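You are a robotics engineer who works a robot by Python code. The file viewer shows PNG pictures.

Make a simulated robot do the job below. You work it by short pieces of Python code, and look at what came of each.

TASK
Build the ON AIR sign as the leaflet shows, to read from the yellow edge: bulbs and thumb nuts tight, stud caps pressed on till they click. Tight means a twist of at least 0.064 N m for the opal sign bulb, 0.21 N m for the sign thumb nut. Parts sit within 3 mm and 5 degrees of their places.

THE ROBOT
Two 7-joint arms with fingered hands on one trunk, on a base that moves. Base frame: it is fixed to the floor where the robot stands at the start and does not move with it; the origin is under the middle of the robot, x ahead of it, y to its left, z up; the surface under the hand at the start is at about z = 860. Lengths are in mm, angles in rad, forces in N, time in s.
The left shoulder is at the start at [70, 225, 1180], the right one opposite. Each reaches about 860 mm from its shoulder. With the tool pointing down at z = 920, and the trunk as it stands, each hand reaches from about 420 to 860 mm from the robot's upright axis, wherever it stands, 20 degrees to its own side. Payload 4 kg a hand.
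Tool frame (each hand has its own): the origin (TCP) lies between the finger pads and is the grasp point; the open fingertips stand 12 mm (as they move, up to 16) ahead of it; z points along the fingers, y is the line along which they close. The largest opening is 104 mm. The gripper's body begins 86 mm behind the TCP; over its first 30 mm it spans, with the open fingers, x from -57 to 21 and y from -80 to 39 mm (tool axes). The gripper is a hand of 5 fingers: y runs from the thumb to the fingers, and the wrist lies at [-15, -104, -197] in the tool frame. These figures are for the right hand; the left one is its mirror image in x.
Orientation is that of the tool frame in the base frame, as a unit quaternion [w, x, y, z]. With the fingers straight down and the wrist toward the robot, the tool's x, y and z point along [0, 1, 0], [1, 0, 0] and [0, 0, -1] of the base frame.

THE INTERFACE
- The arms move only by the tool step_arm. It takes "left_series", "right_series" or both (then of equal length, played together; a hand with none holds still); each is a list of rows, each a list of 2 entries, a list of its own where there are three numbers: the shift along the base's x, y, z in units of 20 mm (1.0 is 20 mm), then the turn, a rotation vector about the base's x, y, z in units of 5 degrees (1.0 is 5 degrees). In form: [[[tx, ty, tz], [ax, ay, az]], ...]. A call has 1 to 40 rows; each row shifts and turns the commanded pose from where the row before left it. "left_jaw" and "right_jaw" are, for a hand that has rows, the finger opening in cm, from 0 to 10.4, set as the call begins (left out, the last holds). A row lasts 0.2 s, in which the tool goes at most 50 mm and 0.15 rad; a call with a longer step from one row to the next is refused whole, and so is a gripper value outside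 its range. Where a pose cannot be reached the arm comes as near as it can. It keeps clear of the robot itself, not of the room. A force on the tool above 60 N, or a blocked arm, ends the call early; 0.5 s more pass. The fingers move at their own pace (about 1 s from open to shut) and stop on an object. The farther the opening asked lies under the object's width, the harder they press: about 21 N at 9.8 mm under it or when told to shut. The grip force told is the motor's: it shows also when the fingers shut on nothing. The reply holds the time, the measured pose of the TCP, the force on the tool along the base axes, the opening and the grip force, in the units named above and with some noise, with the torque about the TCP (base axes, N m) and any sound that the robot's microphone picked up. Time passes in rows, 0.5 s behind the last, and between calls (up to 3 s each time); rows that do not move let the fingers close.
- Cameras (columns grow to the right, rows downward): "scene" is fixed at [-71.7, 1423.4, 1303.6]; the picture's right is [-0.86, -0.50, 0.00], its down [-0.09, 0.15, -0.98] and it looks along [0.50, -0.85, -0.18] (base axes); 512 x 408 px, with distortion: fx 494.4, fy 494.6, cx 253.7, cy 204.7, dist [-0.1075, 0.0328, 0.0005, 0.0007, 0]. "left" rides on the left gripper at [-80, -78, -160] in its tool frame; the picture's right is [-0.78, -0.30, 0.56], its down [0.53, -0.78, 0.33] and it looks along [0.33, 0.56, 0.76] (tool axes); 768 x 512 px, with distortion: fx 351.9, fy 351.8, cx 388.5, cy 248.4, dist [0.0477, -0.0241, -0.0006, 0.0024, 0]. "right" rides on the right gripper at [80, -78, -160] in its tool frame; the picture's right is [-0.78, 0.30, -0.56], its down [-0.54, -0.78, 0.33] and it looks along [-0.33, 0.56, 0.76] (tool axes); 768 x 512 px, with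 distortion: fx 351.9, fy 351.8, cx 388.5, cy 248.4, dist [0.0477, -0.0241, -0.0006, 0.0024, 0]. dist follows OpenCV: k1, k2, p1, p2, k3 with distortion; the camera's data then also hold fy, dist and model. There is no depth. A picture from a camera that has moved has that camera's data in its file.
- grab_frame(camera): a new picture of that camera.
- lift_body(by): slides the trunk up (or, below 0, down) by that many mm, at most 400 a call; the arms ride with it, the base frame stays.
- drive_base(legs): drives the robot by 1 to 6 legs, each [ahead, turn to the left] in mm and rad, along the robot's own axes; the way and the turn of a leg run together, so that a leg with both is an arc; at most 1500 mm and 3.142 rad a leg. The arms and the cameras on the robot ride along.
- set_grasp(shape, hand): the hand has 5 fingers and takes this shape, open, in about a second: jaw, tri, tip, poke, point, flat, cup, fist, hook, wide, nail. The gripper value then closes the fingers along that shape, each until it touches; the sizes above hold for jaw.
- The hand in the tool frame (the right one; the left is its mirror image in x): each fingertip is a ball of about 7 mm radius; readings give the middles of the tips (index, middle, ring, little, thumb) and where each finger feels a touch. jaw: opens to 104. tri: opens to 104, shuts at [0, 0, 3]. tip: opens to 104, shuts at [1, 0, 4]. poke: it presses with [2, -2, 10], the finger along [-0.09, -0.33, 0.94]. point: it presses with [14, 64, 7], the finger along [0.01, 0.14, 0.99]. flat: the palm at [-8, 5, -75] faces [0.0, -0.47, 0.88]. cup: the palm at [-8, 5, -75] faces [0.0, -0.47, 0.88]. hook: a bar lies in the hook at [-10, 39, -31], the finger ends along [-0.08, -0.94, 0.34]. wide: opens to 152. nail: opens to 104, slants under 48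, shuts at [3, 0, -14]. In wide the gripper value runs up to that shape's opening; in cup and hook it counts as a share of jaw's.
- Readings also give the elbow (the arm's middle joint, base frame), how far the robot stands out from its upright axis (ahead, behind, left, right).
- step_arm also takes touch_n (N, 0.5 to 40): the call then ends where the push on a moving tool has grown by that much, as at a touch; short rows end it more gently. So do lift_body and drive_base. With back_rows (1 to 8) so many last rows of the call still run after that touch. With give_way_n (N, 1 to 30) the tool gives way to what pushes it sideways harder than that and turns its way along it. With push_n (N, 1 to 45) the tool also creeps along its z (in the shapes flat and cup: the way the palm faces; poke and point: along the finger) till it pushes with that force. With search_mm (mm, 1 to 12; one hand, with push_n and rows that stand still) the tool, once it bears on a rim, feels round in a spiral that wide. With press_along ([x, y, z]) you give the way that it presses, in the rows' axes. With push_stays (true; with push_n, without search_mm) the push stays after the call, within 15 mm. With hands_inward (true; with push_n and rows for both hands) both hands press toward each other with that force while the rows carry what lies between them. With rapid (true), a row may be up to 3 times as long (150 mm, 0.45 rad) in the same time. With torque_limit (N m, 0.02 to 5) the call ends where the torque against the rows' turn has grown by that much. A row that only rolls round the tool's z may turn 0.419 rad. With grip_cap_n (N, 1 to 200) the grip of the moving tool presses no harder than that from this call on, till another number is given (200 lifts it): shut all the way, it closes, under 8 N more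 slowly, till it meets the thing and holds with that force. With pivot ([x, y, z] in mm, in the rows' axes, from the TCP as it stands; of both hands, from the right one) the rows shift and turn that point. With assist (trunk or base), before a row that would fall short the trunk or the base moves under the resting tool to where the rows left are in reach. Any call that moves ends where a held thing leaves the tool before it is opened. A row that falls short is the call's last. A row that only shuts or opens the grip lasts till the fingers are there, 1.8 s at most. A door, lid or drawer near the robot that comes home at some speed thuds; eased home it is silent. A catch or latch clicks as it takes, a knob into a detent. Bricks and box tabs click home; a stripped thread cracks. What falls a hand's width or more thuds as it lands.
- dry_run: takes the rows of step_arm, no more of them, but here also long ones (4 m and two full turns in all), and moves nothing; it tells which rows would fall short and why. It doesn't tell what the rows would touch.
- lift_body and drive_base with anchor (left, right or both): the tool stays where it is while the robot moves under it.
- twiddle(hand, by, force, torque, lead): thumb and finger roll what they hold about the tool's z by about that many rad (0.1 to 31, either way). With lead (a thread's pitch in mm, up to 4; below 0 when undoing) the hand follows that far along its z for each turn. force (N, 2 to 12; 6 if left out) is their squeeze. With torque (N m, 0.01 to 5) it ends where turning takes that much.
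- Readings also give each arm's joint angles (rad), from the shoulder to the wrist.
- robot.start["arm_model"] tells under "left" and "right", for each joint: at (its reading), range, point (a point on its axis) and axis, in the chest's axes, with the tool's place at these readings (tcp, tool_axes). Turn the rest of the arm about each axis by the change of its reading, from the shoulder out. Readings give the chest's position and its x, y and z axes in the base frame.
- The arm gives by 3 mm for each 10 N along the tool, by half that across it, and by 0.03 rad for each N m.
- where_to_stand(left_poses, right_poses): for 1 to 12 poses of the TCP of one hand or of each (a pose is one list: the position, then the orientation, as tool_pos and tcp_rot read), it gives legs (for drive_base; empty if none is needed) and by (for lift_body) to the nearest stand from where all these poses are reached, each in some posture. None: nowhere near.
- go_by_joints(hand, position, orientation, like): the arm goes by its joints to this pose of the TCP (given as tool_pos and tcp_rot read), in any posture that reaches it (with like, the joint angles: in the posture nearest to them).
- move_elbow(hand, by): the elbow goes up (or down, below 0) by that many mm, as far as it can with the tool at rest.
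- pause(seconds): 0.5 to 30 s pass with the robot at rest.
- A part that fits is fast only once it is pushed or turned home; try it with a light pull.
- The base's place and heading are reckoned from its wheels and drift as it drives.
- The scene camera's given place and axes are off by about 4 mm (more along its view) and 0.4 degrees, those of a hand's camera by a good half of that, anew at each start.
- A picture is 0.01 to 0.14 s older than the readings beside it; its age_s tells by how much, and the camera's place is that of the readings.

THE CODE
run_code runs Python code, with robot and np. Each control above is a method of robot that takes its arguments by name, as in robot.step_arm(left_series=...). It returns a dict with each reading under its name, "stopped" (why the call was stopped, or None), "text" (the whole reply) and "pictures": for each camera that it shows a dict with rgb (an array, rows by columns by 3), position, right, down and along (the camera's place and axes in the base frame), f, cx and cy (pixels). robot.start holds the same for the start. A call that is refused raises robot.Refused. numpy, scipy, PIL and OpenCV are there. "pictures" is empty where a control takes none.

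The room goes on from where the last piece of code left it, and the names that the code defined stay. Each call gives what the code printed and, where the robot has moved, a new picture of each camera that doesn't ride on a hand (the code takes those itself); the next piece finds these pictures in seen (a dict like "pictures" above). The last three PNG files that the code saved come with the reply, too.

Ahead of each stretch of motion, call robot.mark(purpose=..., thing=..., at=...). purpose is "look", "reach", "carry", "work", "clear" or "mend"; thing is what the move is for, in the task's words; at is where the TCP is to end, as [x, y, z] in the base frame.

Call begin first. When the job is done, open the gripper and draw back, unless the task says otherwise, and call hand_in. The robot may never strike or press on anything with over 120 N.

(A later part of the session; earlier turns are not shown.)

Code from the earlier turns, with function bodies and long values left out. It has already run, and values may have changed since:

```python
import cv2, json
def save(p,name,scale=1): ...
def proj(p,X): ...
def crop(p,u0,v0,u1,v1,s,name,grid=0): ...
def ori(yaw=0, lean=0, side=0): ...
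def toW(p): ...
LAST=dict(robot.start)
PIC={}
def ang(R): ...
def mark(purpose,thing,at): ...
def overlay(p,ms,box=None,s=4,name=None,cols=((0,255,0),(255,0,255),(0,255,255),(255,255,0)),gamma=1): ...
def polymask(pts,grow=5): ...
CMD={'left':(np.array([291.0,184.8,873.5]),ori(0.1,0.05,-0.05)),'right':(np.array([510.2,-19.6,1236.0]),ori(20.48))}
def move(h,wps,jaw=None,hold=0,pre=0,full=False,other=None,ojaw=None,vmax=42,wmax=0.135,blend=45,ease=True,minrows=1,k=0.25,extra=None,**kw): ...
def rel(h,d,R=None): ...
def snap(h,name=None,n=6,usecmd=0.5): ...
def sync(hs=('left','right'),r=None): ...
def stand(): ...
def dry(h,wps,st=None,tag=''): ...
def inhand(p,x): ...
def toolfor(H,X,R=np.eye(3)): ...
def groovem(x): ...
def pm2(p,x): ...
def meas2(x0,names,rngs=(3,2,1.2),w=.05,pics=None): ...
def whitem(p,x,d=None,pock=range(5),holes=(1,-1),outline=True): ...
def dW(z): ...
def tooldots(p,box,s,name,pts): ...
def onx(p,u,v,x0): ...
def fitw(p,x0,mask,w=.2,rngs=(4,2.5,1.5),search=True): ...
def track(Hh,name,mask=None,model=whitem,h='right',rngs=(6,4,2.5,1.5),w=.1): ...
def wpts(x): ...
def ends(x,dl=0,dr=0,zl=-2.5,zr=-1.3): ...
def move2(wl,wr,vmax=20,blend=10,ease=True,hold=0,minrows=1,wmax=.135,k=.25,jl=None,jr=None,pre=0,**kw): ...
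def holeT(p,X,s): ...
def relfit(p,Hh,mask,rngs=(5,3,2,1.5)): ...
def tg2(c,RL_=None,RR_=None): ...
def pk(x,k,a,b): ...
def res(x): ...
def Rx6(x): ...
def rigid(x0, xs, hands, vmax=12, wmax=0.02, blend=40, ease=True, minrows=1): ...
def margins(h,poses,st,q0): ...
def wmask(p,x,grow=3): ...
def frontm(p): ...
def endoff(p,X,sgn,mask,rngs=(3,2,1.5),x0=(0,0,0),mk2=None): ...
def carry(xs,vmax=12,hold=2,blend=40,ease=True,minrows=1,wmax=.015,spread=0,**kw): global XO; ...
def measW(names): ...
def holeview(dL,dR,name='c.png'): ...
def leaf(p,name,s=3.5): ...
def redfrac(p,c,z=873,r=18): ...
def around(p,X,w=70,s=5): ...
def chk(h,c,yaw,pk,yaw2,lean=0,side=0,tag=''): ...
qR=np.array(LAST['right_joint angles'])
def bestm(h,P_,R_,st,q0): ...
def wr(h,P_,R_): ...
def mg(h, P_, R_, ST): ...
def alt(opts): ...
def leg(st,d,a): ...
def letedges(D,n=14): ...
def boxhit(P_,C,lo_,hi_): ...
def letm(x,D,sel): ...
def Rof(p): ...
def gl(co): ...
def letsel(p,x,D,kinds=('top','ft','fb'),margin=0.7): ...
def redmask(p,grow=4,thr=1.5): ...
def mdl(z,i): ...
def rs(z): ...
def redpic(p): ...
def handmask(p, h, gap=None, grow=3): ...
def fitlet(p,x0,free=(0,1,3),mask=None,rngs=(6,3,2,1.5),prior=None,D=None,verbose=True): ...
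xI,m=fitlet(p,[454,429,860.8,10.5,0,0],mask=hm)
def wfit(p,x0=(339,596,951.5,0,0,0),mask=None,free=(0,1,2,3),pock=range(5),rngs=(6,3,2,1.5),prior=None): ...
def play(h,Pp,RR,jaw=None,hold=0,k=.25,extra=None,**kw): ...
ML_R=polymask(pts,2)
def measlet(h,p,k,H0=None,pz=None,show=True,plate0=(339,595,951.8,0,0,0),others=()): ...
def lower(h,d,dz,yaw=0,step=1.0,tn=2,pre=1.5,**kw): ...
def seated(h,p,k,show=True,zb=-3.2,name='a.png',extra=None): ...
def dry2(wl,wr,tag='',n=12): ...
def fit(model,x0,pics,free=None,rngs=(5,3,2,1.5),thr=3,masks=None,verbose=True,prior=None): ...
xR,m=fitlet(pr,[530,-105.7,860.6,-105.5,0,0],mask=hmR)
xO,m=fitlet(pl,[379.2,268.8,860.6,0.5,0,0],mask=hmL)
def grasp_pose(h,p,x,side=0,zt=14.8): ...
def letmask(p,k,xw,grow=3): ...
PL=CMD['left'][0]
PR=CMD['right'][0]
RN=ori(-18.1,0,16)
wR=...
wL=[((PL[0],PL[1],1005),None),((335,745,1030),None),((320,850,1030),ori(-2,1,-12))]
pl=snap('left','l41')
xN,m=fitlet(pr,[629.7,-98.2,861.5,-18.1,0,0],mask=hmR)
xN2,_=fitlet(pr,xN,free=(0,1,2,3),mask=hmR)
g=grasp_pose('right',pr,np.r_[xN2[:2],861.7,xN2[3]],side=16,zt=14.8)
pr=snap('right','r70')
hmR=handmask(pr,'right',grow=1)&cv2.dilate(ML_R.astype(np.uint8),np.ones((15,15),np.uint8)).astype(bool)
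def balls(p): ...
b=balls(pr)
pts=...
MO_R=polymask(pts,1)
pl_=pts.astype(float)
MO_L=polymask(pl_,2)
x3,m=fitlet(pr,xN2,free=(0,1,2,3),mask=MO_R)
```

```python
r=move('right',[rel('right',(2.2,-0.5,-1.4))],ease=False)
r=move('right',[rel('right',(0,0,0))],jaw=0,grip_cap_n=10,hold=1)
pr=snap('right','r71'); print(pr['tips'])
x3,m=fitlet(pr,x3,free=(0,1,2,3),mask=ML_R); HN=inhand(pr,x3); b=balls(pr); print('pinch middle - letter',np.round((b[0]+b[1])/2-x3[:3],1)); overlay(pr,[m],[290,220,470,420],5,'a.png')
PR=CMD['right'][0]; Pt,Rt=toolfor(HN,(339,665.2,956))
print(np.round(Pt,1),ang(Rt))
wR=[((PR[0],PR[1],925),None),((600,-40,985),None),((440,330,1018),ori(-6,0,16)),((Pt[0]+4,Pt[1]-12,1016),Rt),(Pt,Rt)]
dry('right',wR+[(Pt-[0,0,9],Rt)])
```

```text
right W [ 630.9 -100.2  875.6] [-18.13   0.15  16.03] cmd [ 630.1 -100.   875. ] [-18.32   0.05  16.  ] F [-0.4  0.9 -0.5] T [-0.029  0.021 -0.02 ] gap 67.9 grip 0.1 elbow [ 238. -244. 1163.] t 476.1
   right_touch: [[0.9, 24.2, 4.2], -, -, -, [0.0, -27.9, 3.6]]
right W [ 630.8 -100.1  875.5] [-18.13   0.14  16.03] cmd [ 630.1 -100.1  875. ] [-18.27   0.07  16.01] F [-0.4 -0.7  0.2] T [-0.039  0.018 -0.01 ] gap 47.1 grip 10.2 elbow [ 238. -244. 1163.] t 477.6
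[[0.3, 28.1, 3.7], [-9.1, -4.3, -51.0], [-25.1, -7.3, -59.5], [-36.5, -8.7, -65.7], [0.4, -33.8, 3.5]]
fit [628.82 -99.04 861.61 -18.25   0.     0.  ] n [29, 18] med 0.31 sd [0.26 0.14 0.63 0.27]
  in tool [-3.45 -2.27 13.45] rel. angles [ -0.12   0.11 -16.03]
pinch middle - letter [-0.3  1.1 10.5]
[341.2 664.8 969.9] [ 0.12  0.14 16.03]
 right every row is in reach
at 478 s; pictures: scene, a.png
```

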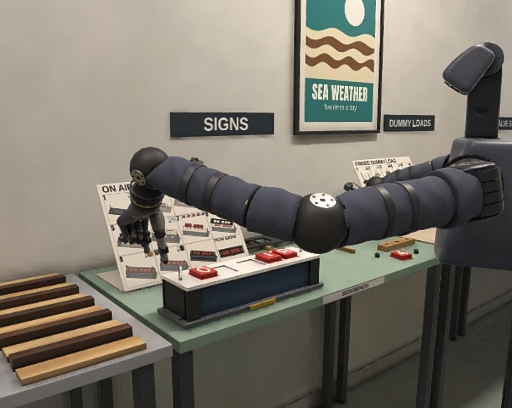

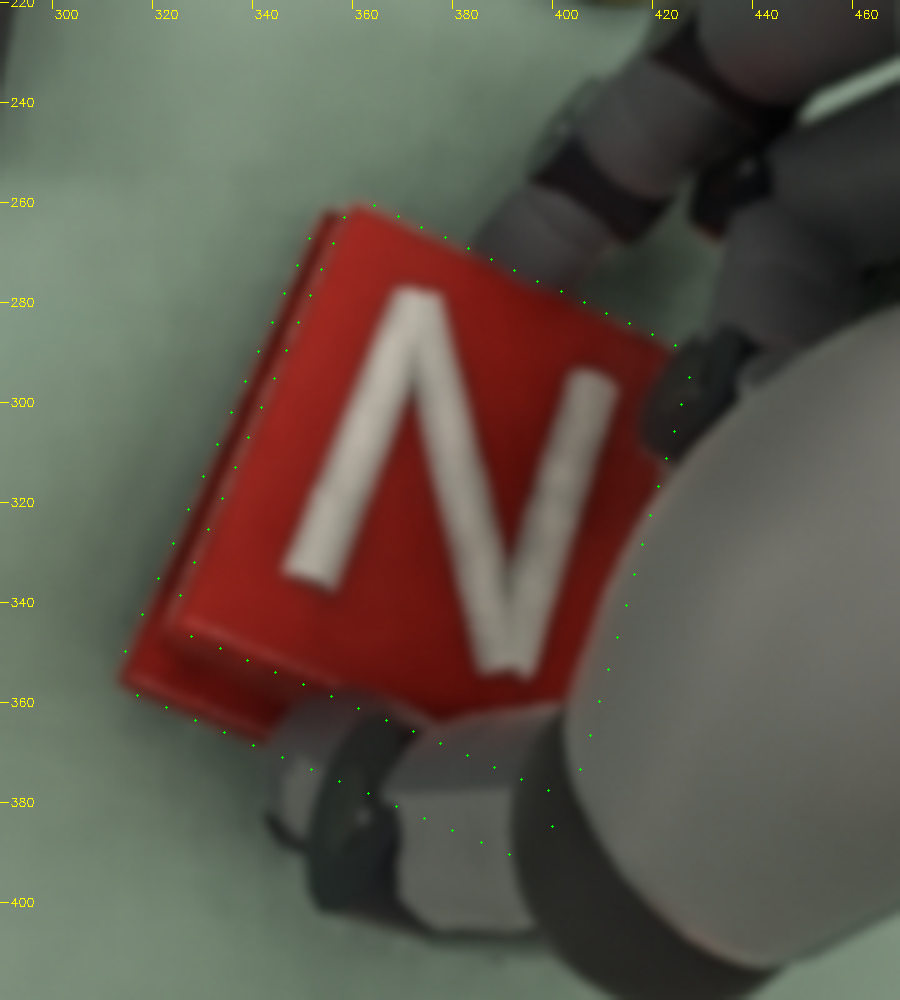

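```python
Pt=Pt+[0,0,1.2]; wR[-1]=(Pt,Rt)
mark('carry','letter N',Pt)
r=move('right',wR,vmax=42,blend=22,hold=2)
pr=snap('right','r72'); pl=snap('left','l42'); save(pr,'c.png',1.5); crop(pl,500,100,768,330,5,'b.png',20)
xr,xwr,pcr,Hr=measlet('right',pr,1,H0=(np.array([-3.6,-1.9,14]),HN[1]))
```

```text
right_touch: [[0.6, 23.8, 3.6], -, -, -, [-0.8, -28.2, 2.9]]
right W [343.1 665.1 971.6] [ 0.21  0.26 16.24] cmd [341.5 664.7 971.2] [ 0.14  0.17 16.09] F [-0.1 -0.1  0.3] T [ 0.035 -0.008  0.02 ] gap 46.0 grip 10.1 elbow [ 300.  290. 1179.] t 482.9
fit [339.73 596.73 952.76   0.09  -0.09   0.07] n [140] med 0.17 sd [0.08 0.21 0.25 0.05 0.17 0.17]
fit [341.07 666.1  957.32   0.1    1.98  -1.71] n [34, 17] med 0.09 sd [0.28 0.09 0.53 0.22 0.53 0.46]
  in tool [-3.05 -2.12 14.01] rel. angles [ -0.66   2.13 -17.96]
letter - pocket [ 1.45 -0.7   4.47] yaw 0.01 tilt [ 2.07 -1.78]
at 483 s; pictures: scene, c.png, b.png, a.png
```

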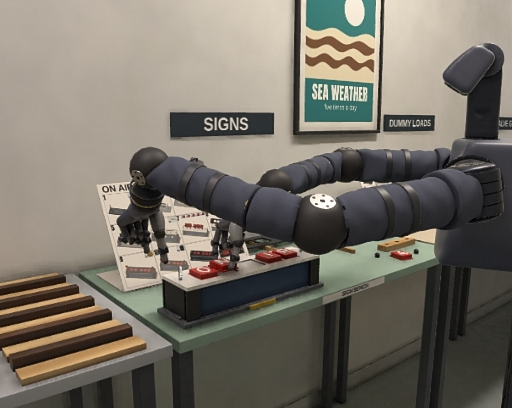

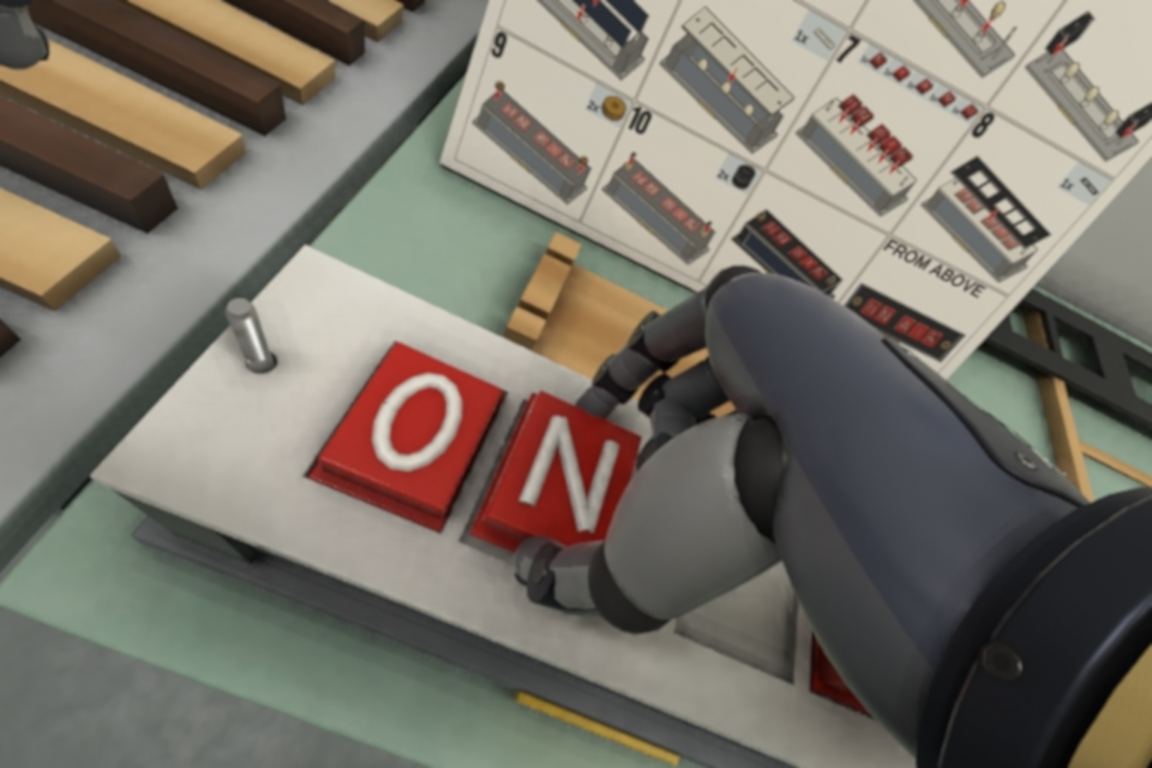

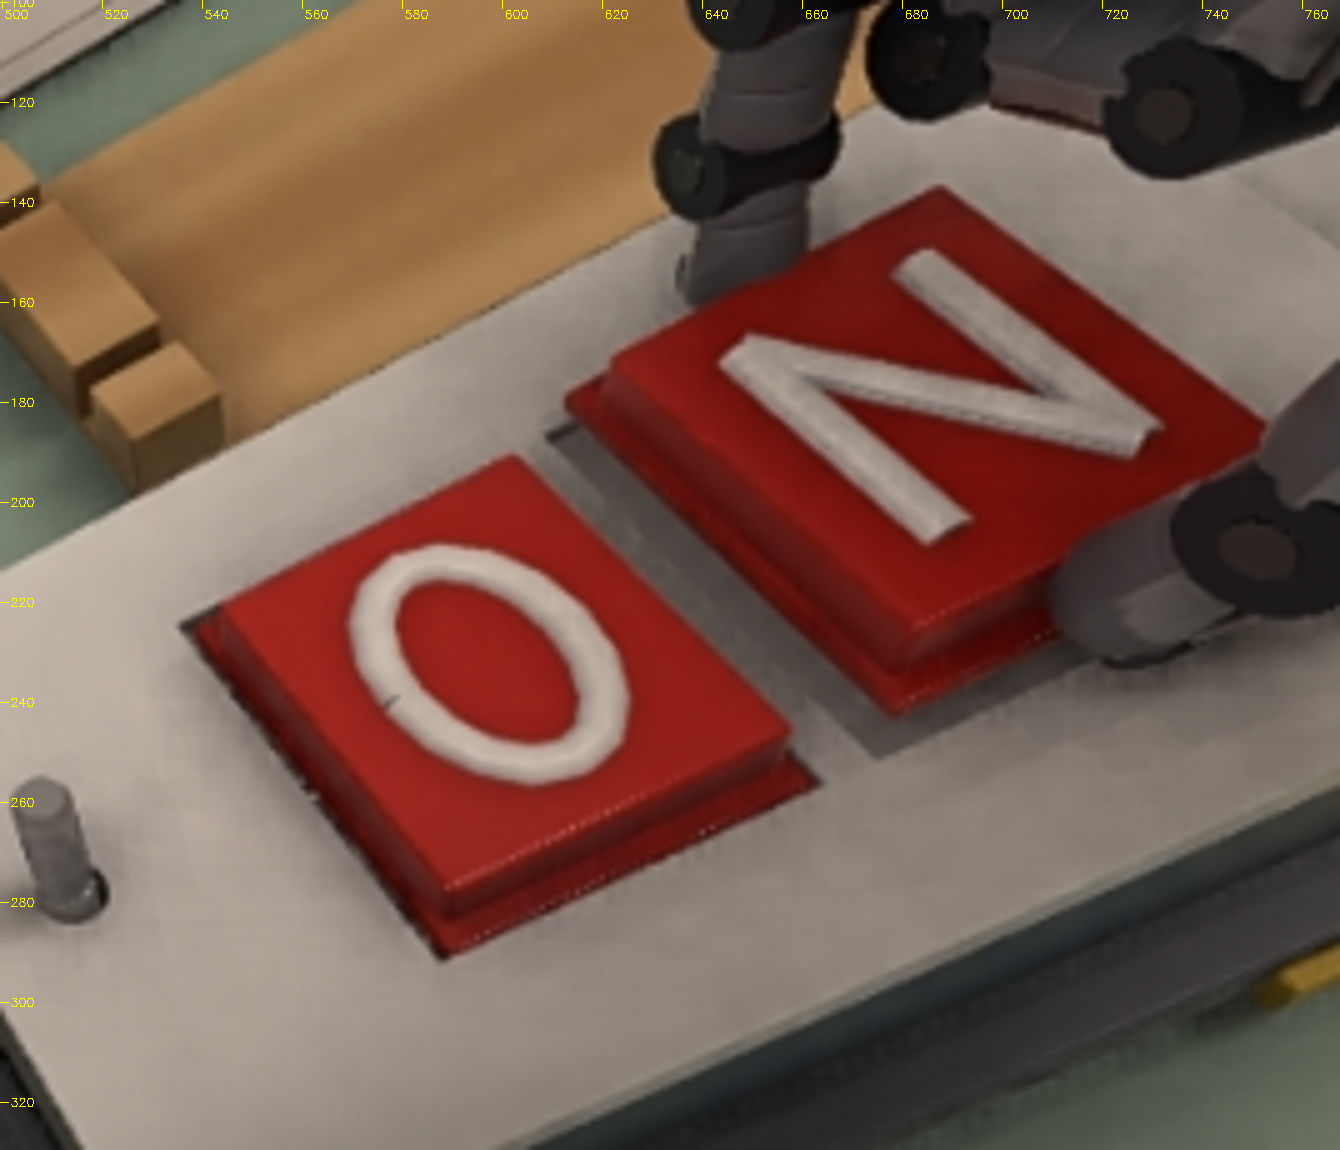

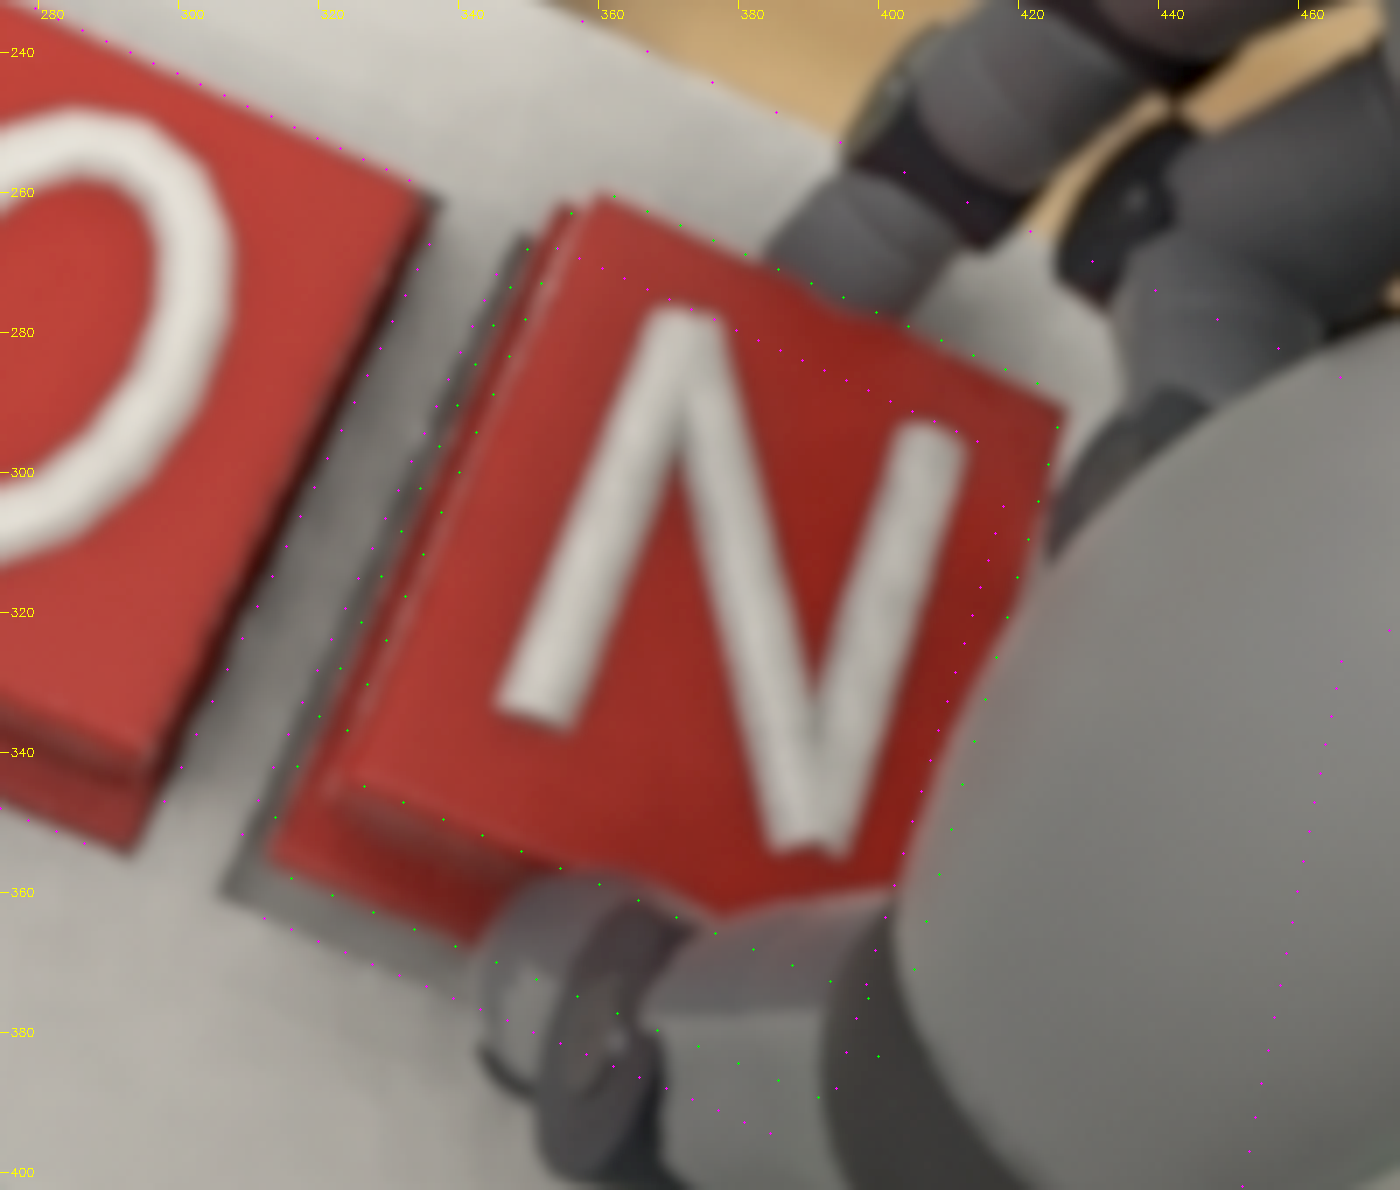

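```python
mark('carry','letter N',(340,665,964))
r=lower('right',(-1.2,0.6),10,pre=1.8,step=0.9,tn=2.5)
pr=snap('right','r73'); pl=snap('left','l43'); crop(pl,500,100,768,330,5,'b.png',20)
xr,xwr,pcr,Hr=measlet('right',pr,1,H0=(Hr[0],HN[1]))
```

```text
right_touch: [[0.2, 23.6, 4.1], -, -, -, [-0.5, -29.3, 4.4]]
   stopped in row 11 (right hand): the force on the tool changed by as much as was asked; the commanded pose now lies on the row's line, as far along as the tool got
right W [339.1 664.8 964.7] [ 0.09  0.02 16.25] cmd [340.1 665.1 965.5] [ 0.13  0.13 16.13] F [-0.7 -1.   0.5] T [-0.034  0.062  0.04 ] gap 46.0 grip 9.9 elbow [ 296.  292. 1175.] t 485.6
fit [337.25 594.91 952.7    0.05  -0.03   0.03] n [137] med 0.21 sd [0.12 0.16 0.25 0.05 0.12 0.13]
fit [337.37 665.47 950.21  -0.2    1.62  -2.91] n [33, 19] med 0.11 sd [0.31 0.08 0.61 0.21 0.56 0.45]
  in tool [-3.41 -1.72 14.11] rel. angles [ -0.73   1.5  -19.17]
letter - pocket [ 0.18  0.49 -2.53] yaw -0.25 tilt [ 1.65 -2.94]
at 486 s; pictures: scene, b.png, a.png
```

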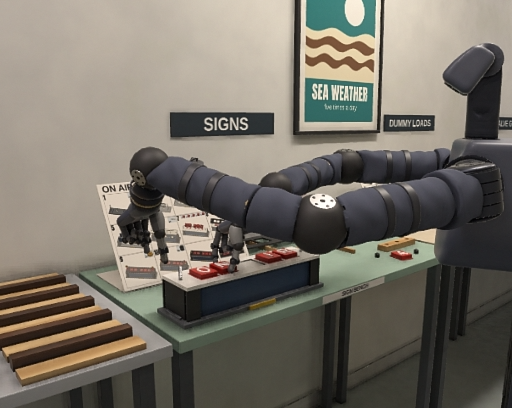

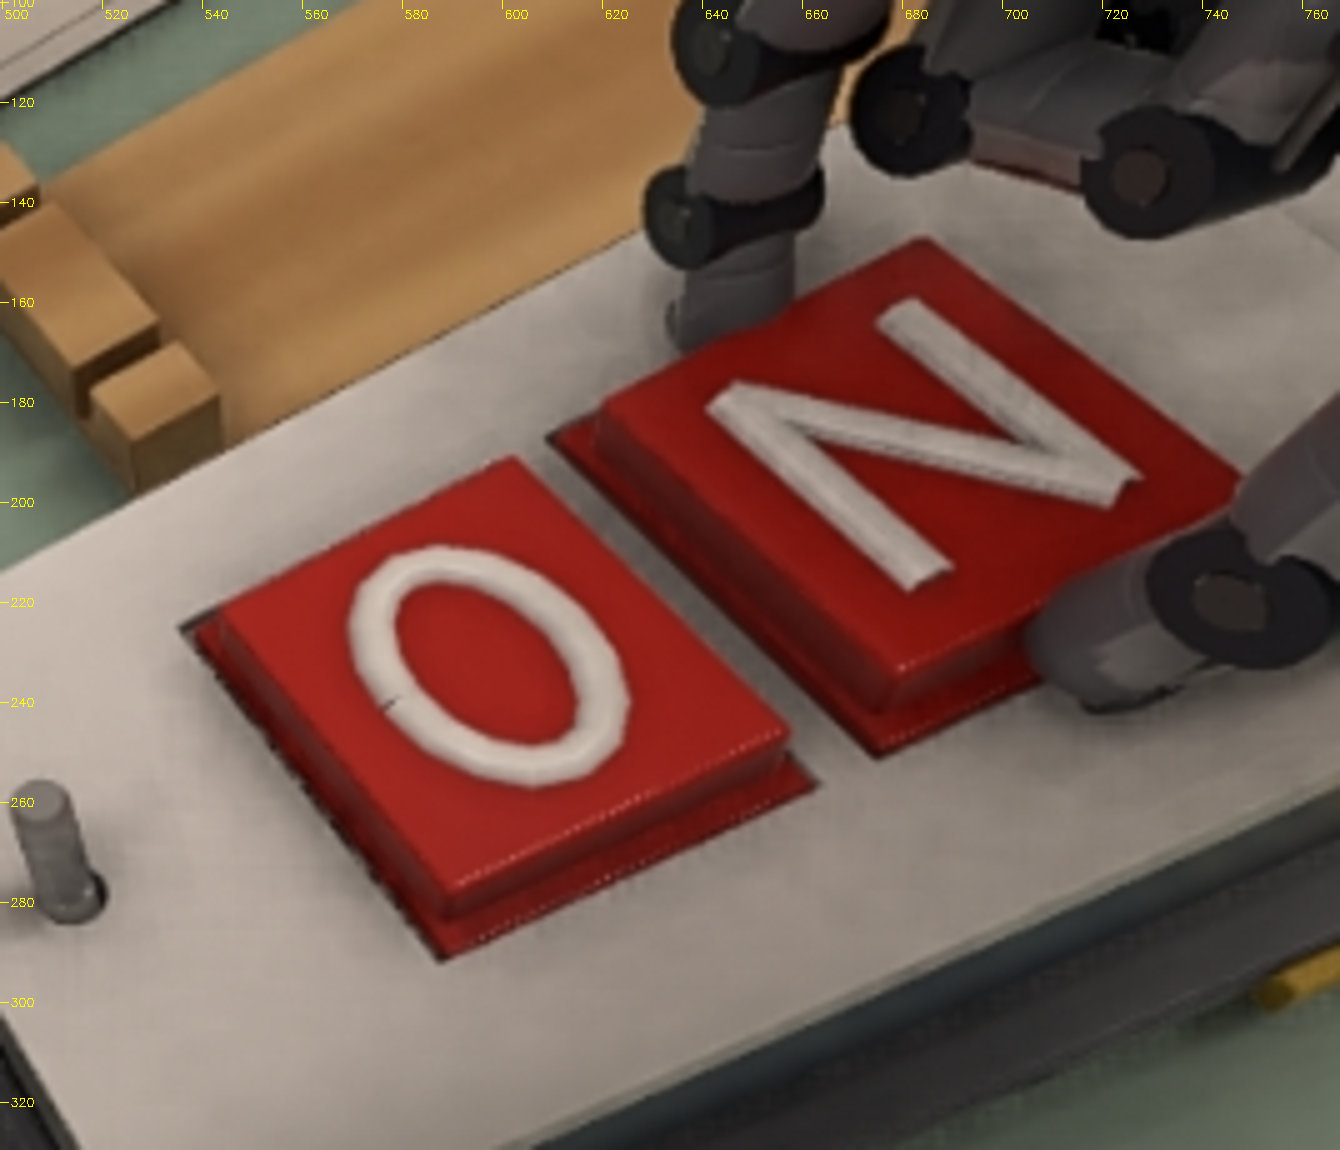

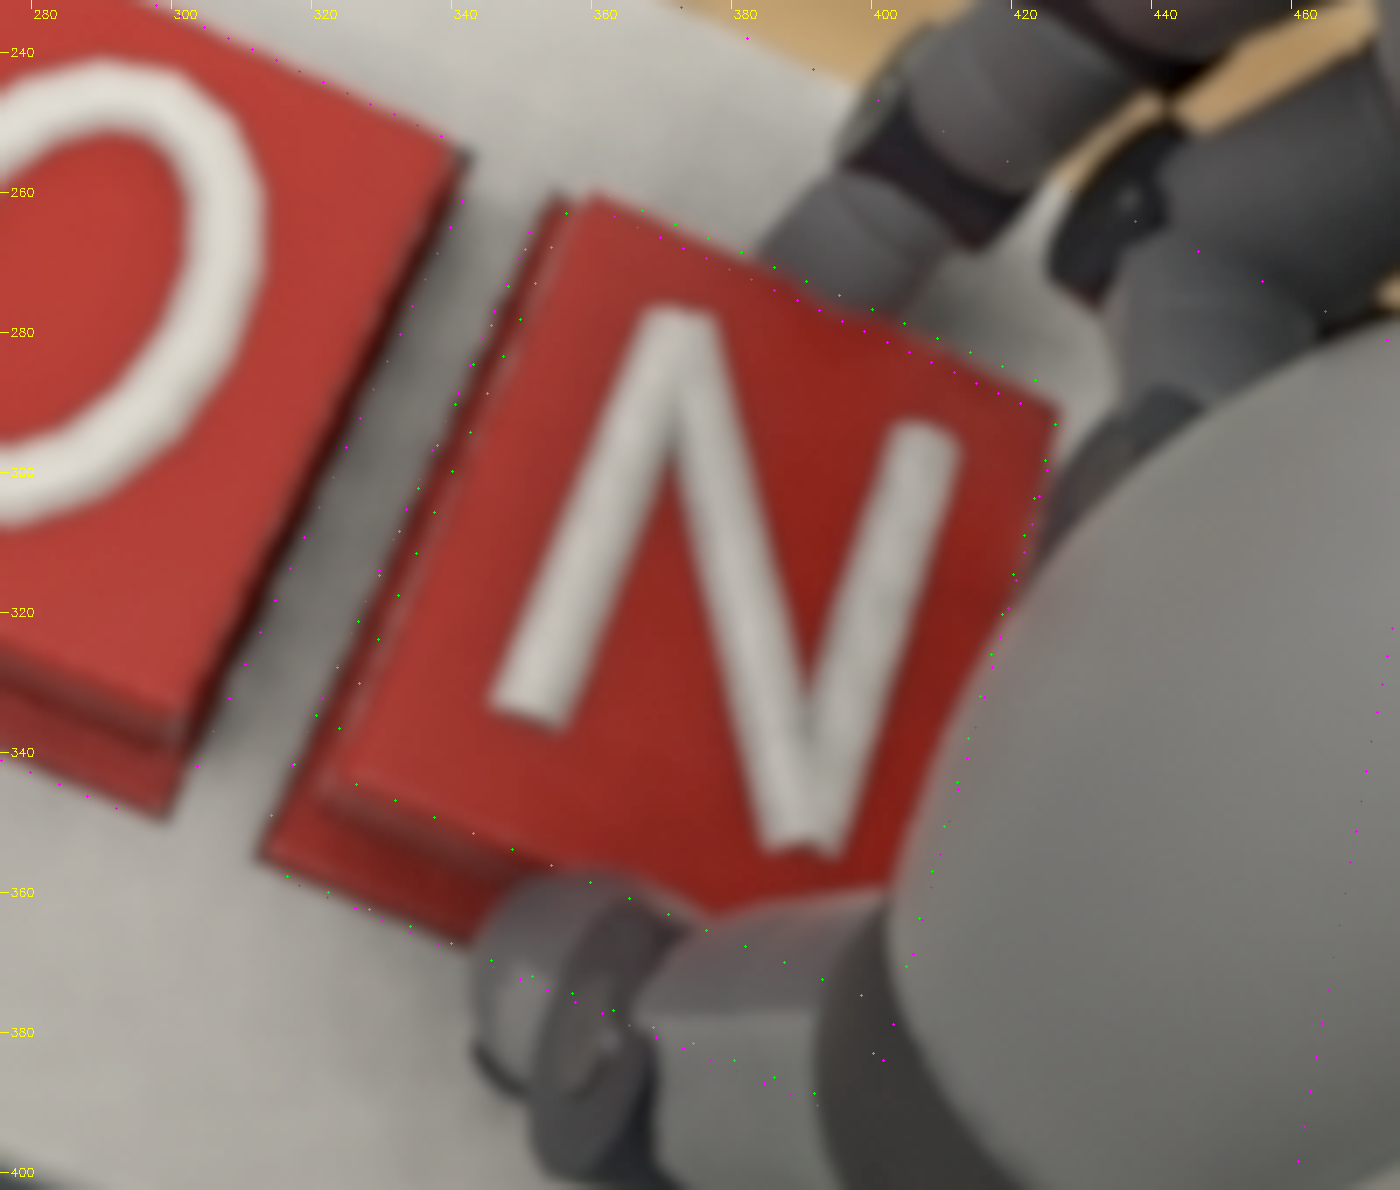

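```python
print(np.round(toW([0,0,0])),stand())
s0=stand(); hd=np.radians(s0[2]); back=150*np.array([np.cos(hd),np.sin(hd),0])
RA=ori(-13.2,0,8); PA=np.array([314.7,-25,925.])
PR=CMD['right'][0]
wR=[((PR[0],PR[1],1002),None),((348,650,1018),None),((450,330,1014),ori(-5,0,12)),((470,130,975),RA),(PA+back,RA)]
dry('right',wR+[(PA+back-[0,0,52],RA)])
print(bestm('right',PA+back,RA,s0,qR)[1:4],bestm('right',PA+back-[0,0,50],RA,s0,qR)[1:4])
```

```text
[-2.  3.  0.] (np.float64(-91.10620129702399), np.float64(209.43169217143316), np.float64(27.999582622595078), np.float64(1171.7999999999997))
 right every row is in reach
(np.float64(2.921006889299472e-12), array([0.79357472, 0.84729619, 0.21119501, 0.09895824, 0.45265072, 0.66579093, 1.45821365]), np.float64(265.63533670121274)) (np.float64(6.181404528995969e-13), array([0.84805954, 0.73940709, 2.3007314 , 0.14861992, 0.25956271, 0.97393671, 1.92768829]), np.float64(280.0588709594917))
at 486 s; pictures: scene
```

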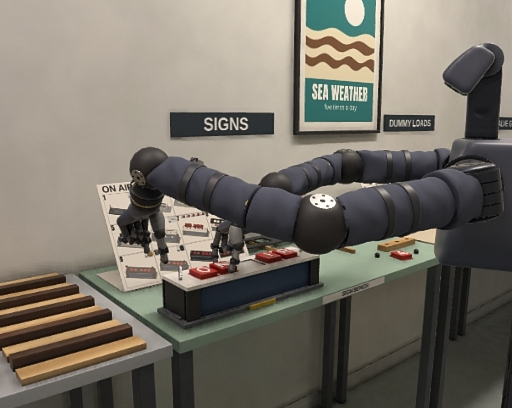

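```python
print(np.round(PIC['S7a']['position']))
out=[]
for k,p in PIC.items():
    uv=proj(p,np.array([[-480,60,0.],[-480,60,400],[-480,60,900]])); H,W_=p['rgb'].shape[:2]
    ok=np.isfinite(uv).all(1)&(uv[:,0]>0)&(uv[:,0]<W_)&(uv[:,1]>0)&(uv[:,1]<H)
    if ok.any(): out.append((k,ok.astype(int).tolist(),np.round(uv[ok][0]).tolist()))
print(out)
```

```text
[-567. 1311. 1304.]
[('r64', [1, 1, 0], [473.0, 470.0]), ('r65', [1, 1, 0], [483.0, 472.0]), ('r66', [1, 1, 0], [484.0, 472.0])]
at 486 s; pictures: none, as the robot has not moved
```

```python
mark('reach','letter A',PA)
r=move('right',wR,jaw=66,pre=2,vmax=42,blend=22)
pl=snap('left','l44'); crop(pl,500,100,768,330,4,'b.png',20)
r=robot.drive_base(legs=[[-150,0]]); LAST.update(r); print(r['text'].split('\n')[0:3],r['stopped'])
sync(r=r); print(stand(),np.round(CMD['right'][0],1),ang(CMD['right'][1]))
pr=snap('right','r74'); save(pr,'c.png',1.5)
xA,m=fitlet(pr,[314.7,-24,860.8,-13.2,0,0],mask=MO_R,rngs=(9,4,2,1.5)); xA2,_=fitlet(pr,xA,free=(0,1,2,3),mask=MO_R); overlay(pr,[m],name='a.png')
```

```text
right W [446.9  44.5 924.8] [-13.08   0.15   8.03] cmd [446.9  45.1 924.9] [-13.17   0.04   8.01] F [-0.3 -0.1  0.3] T [-0.014 -0.048 -0.01 ] gap 67.2 grip 0.1 elbow [ 217. -256. 1171.] t 491.0
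['clock: 493.0', 'left_tool_pos: [448.8, 664.1, 1028.0]', 'left_tcp_rot: [0.063, 0.825, 0.556, -0.082]'] None
(np.float64(-222.4729378345288), np.float64(139.31300328262267), np.float64(28.202153253421333), np.float64(1172.8999999999999)) [315.8 -23.4 923.9] [-13.05  -0.01   7.91]
fit [316.75 -22.73 860.8  -13.16   0.     0.  ] n [50, 23] med 0.23 sd [0.09 0.09 0.28]
fit [316.71 -22.71 860.94 -13.16   0.     0.  ] n [50, 23] med 0.23 sd [0.18 0.16 0.62 0.28]
at 493 s; pictures: scene, b.png, c.png, a.png
```

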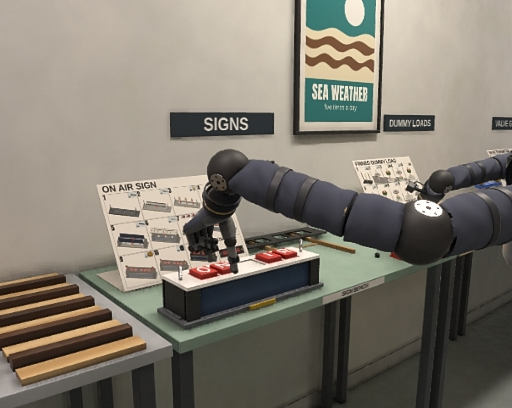

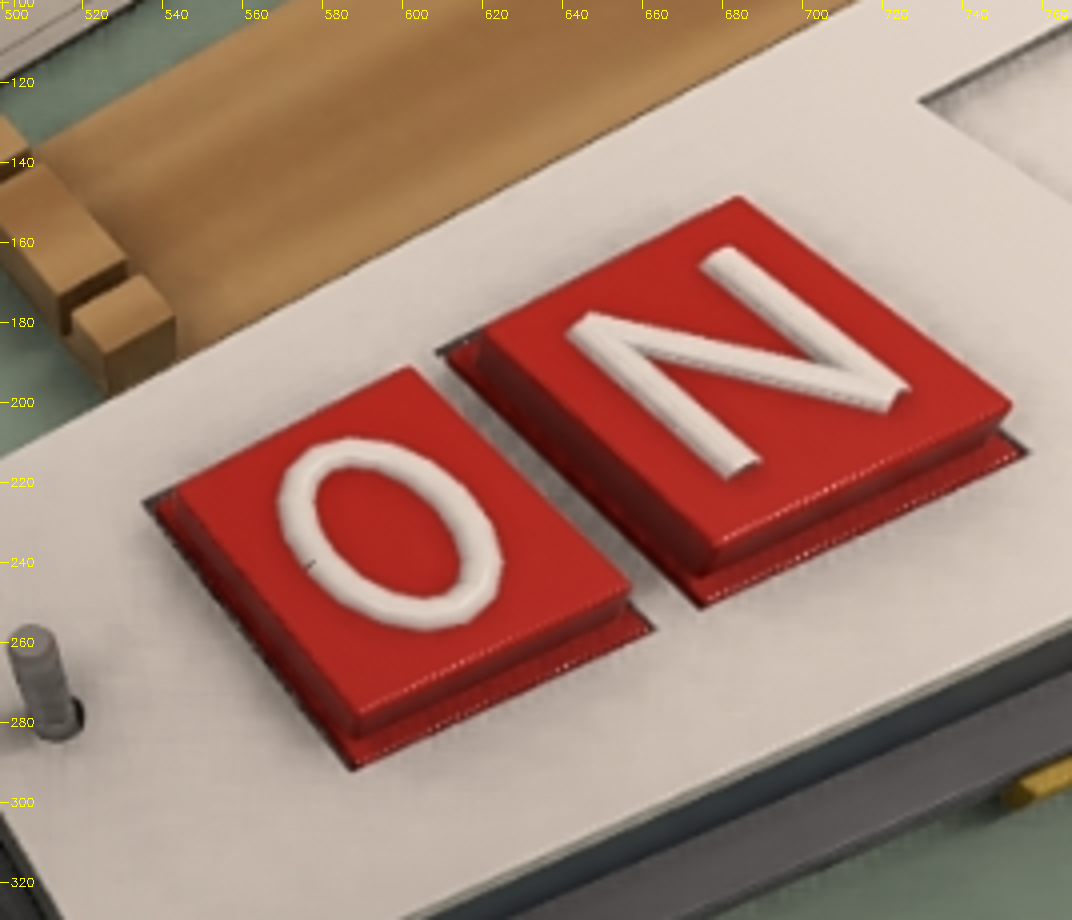

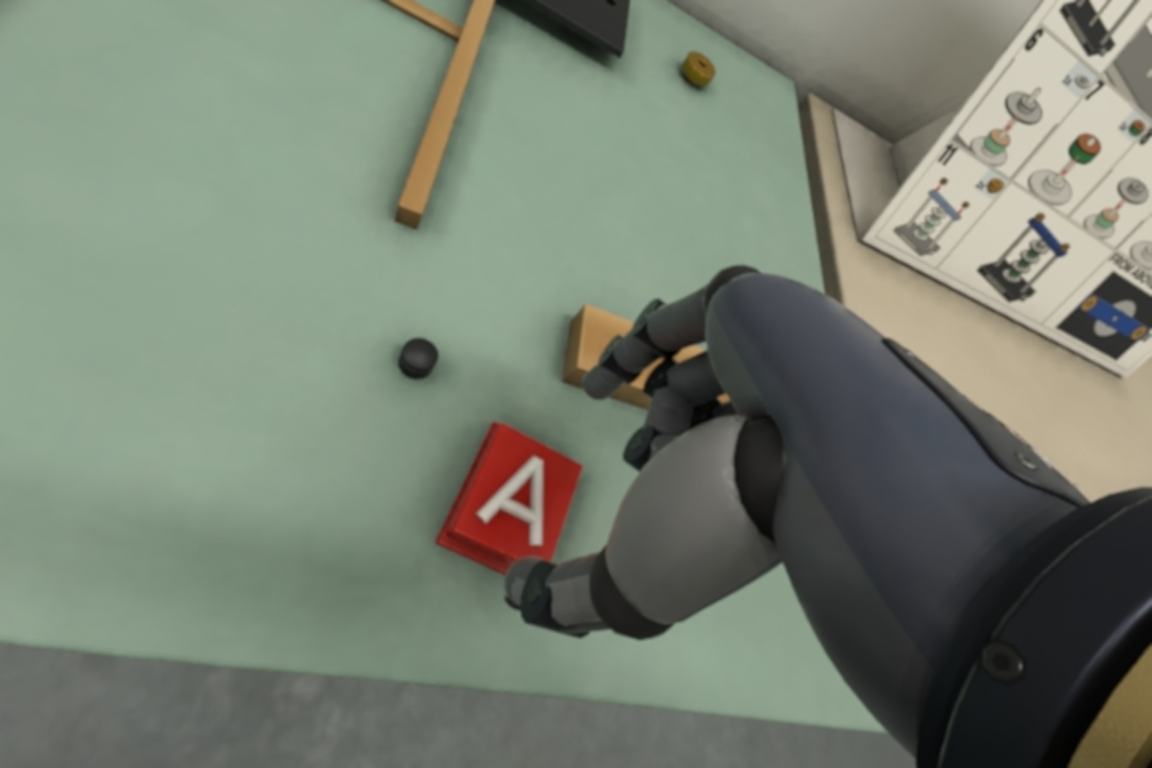

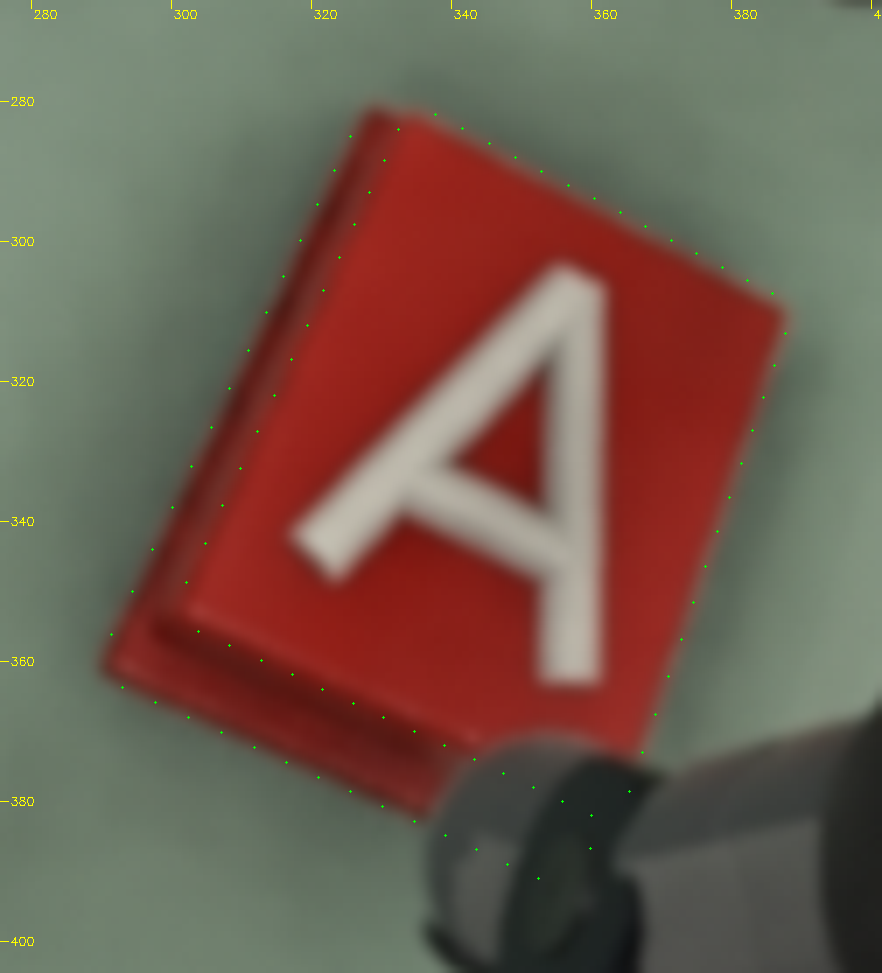

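```python
g=grasp_pose('right',pr,np.r_[xA[:2],860.8,xA[3]],side=8,zt=14.8); print(np.round(g[0],1))
mark('reach','letter A',g[0])
r=move('right',[(g[0]+[0,0,20],g[1]),g],vmax=16,blend=8,hold=2)
pr=snap('right','r75'); b=balls(pr)
x3,m=fitlet(pr,xA,free=(0,1,2,3),mask=MO_R); overlay(pr,[m],[290,220,470,420],5,'a.png'); print('pinch middle - letter',np.round((b[0]+b[1])/2-x3[:3],1))
```

```text
[317.2 -22.8 875.8]
right W [315.8 -22.7 876.9] [-13.04   0.11   7.89] cmd [316.9 -23.  876. ] [-13.13   0.03   7.97] F [ 0.4  1.  -0.2] T [-0.023  0.034  0.01 ] gap 67.2 grip 0.1 elbow [ 103. -318. 1167.] t 494.4
fit [317.02 -22.08 859.64 -13.13   0.     0.  ] n [39, 26] med 0.18 sd [0.26 0.19 0.6  0.23]
pinch middle - letter [-1.4  0.1 13.7]
at 494 s; pictures: scene, a.png
```

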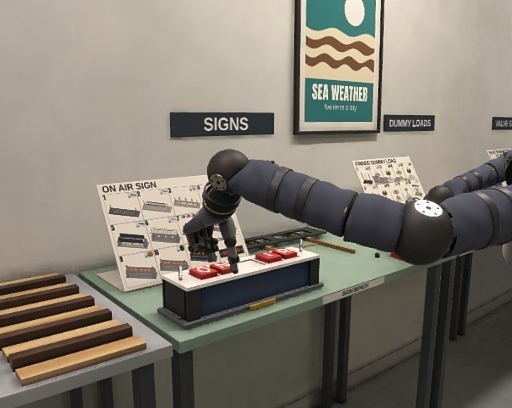

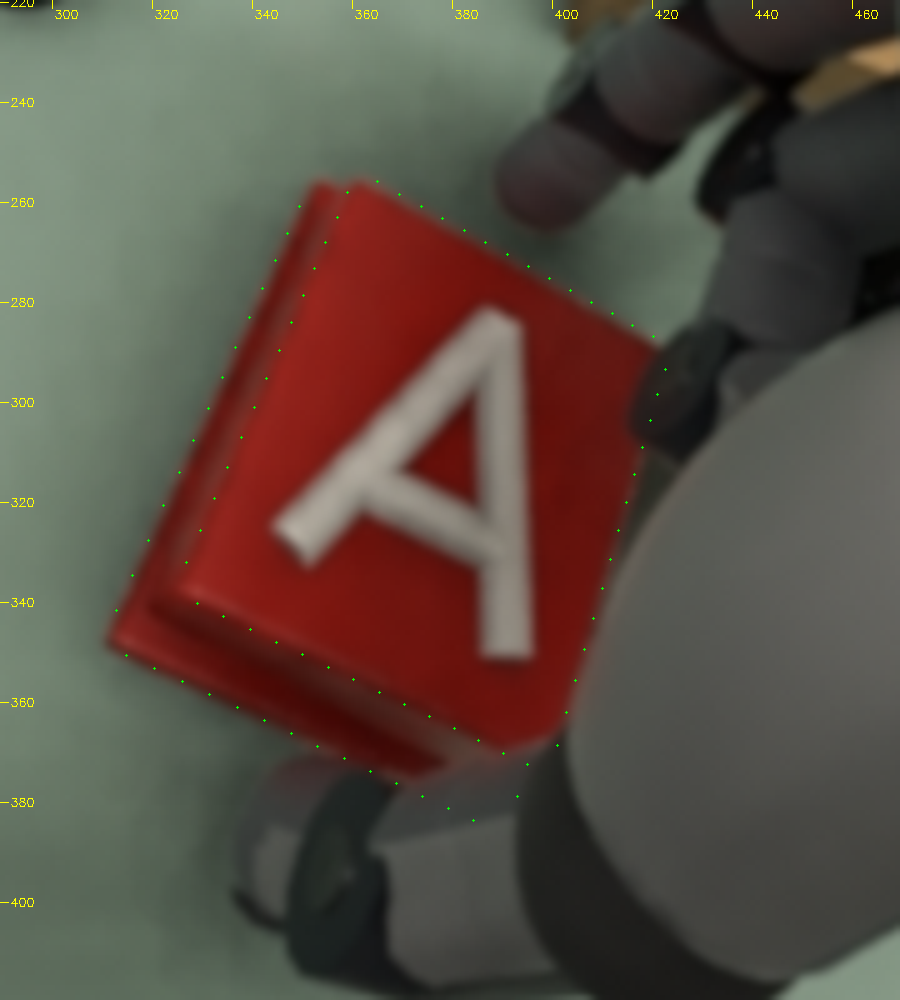

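```python
r=move('right',[rel('right',(0.8,0,-1.3))],ease=False)
r=move('right',[rel('right',(0,0,0))],jaw=0,grip_cap_n=10,hold=1)
pr=snap('right','r76')
x3,m=fitlet(pr,x3,free=(0,1,2,3),mask=ML_R); HA=inhand(pr,x3); b=balls(pr); print('pinch middle - letter',np.round((b[0]+b[1])/2-x3[:3],1)); overlay(pr,[m],[290,220,470,420],5,'a.png')
PR=CMD['right'][0]; Pt,Rt=toolfor(HA,(339.3,582,957))
s1=stand(); hd=np.radians(s1[2]); fw=142*np.array([np.cos(hd),np.sin(hd),0]); print(np.round(Pt,1),ang(Rt))
wR=[((PR[0],PR[1],925),None),((335,60,975),None),((300,300,1012),ori(-4,0,8)),(np.r_[Pt[:2],1005]-fw,Rt)]
dry('right',wR+[(Pt-fw-[0,0,9],Rt)])
```

```text
right W [317.6 -23.4 875.7] [-13.01   0.1    7.82] cmd [317.7 -23.  875. ] [-13.1    0.05   7.94] F [0.7 0.2 0.8] T [-0.016  0.015 -0.02 ] gap 67.2 grip 0.0 elbow [ 104. -314. 1168.] t 494.9
   right_touch: [[0.2, 25.2, 3.7], -, -, -, [-0.8, -27.5, 2.7]]
right W [317.6 -23.5 875.7] [-13.01   0.11   7.83] cmd [317.7 -23.  875.2] [-13.08   0.06   7.91] F [-0.  -0.2  0. ] T [ 0.004 -0.009  0.01 ] gap 47.1 grip 10.5 elbow [ 104. -314. 1168.] t 496.4
fit [316.9  -22.69 860.77 -12.95   0.     0.  ] n [30, 19] med 0.16 sd [0.21 0.16 0.49 0.24]
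  in tool [-1.41 -0.89 14.9 ] rel. angles [ 0.05  0.11 -7.83]
pinch middle - letter [-0.3 -0.2 11.4]
[340.2 581.4 972. ] [-0.05  0.11  7.83]
 right every row is in reach
at 496 s; pictures: scene, a.png
```

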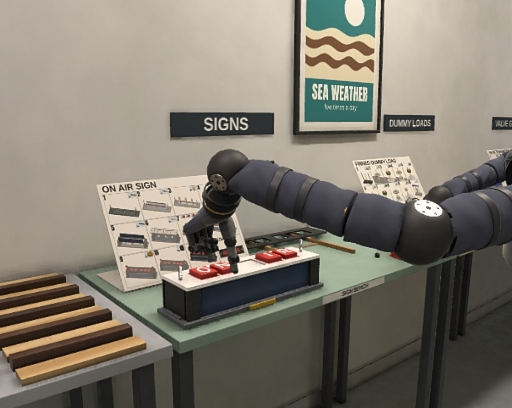

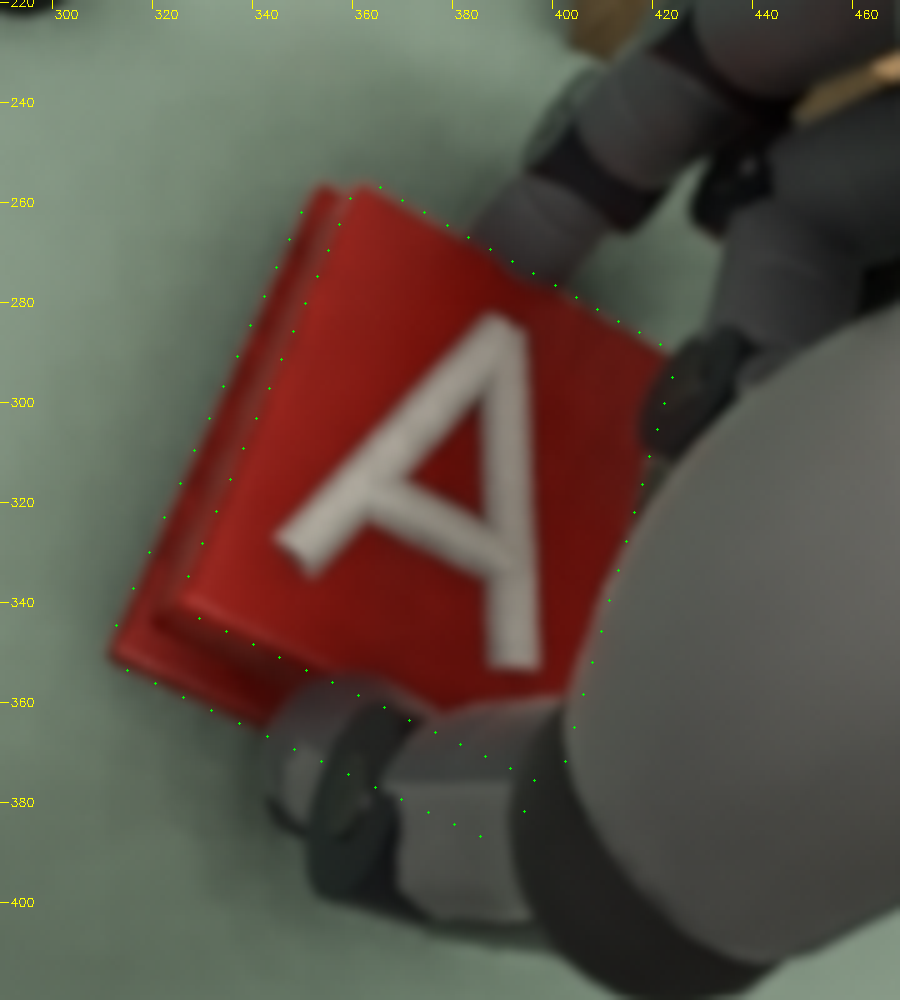

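```python
mark('carry','letter A',Pt)
r=move('right',wR,vmax=42,blend=22)
r=robot.drive_base(legs=[[142,0]]); LAST.update(r); print(r['stopped'])
sync(r=r); print(stand(),np.round(CMD['right'][0],1),ang(CMD['right'][1]))
pr=snap('right','r77'); save(pr,'c.png',1.5)
xr,xwr,pcr,Hr=measlet('right',pr,2,H0=HA)
```

```text
(far from the command: [-2.2 -0.7 -3.1] [ 0.14 -0.33 -0.03] )
   right_touch: [[0.1, 25.3, 4.1], -, -, -, [-0.3, -26.9, 2.3]]
right W [ 213.6  514.3 1001.6] [-0.04  0.44  7.98] cmd [ 212.8  513.5 1001.9] [-0.04  0.44  7.98] F [-0.8  0.1 -0.2] T [0.006 0.013 0.   ] gap 45.2 grip 9.9 elbow [ 206.  176. 1199.] t 500.2
None
(np.float64(-102.16168778989022), np.float64(203.592495445337), np.float64(28.369107845117593), np.float64(1172.6999999999998)) [ 334.2  580.2 1001.2] [-0.05 -0.07  8.02]
fit [338.51 596.53 952.64   0.02  -0.32  -0.12] n [179] med 0.14 sd [0.05 0.08 0.1  0.02 0.17 0.05]
fit [334.4  580.36 985.09  -0.94   2.2   -0.42] n [34, 19] med 0.06 sd [0.32 0.16 0.59 0.19 0.58 0.39]
  in tool [-2.47 -0.25 16.94] rel. angles [-1.18  1.98 -8.44]
letter - pocket [-4.11 -2.58 32.42] yaw -0.95 tilt [ 2.52 -0.3 ]
at 502 s; pictures: scene, c.png, a.png
```

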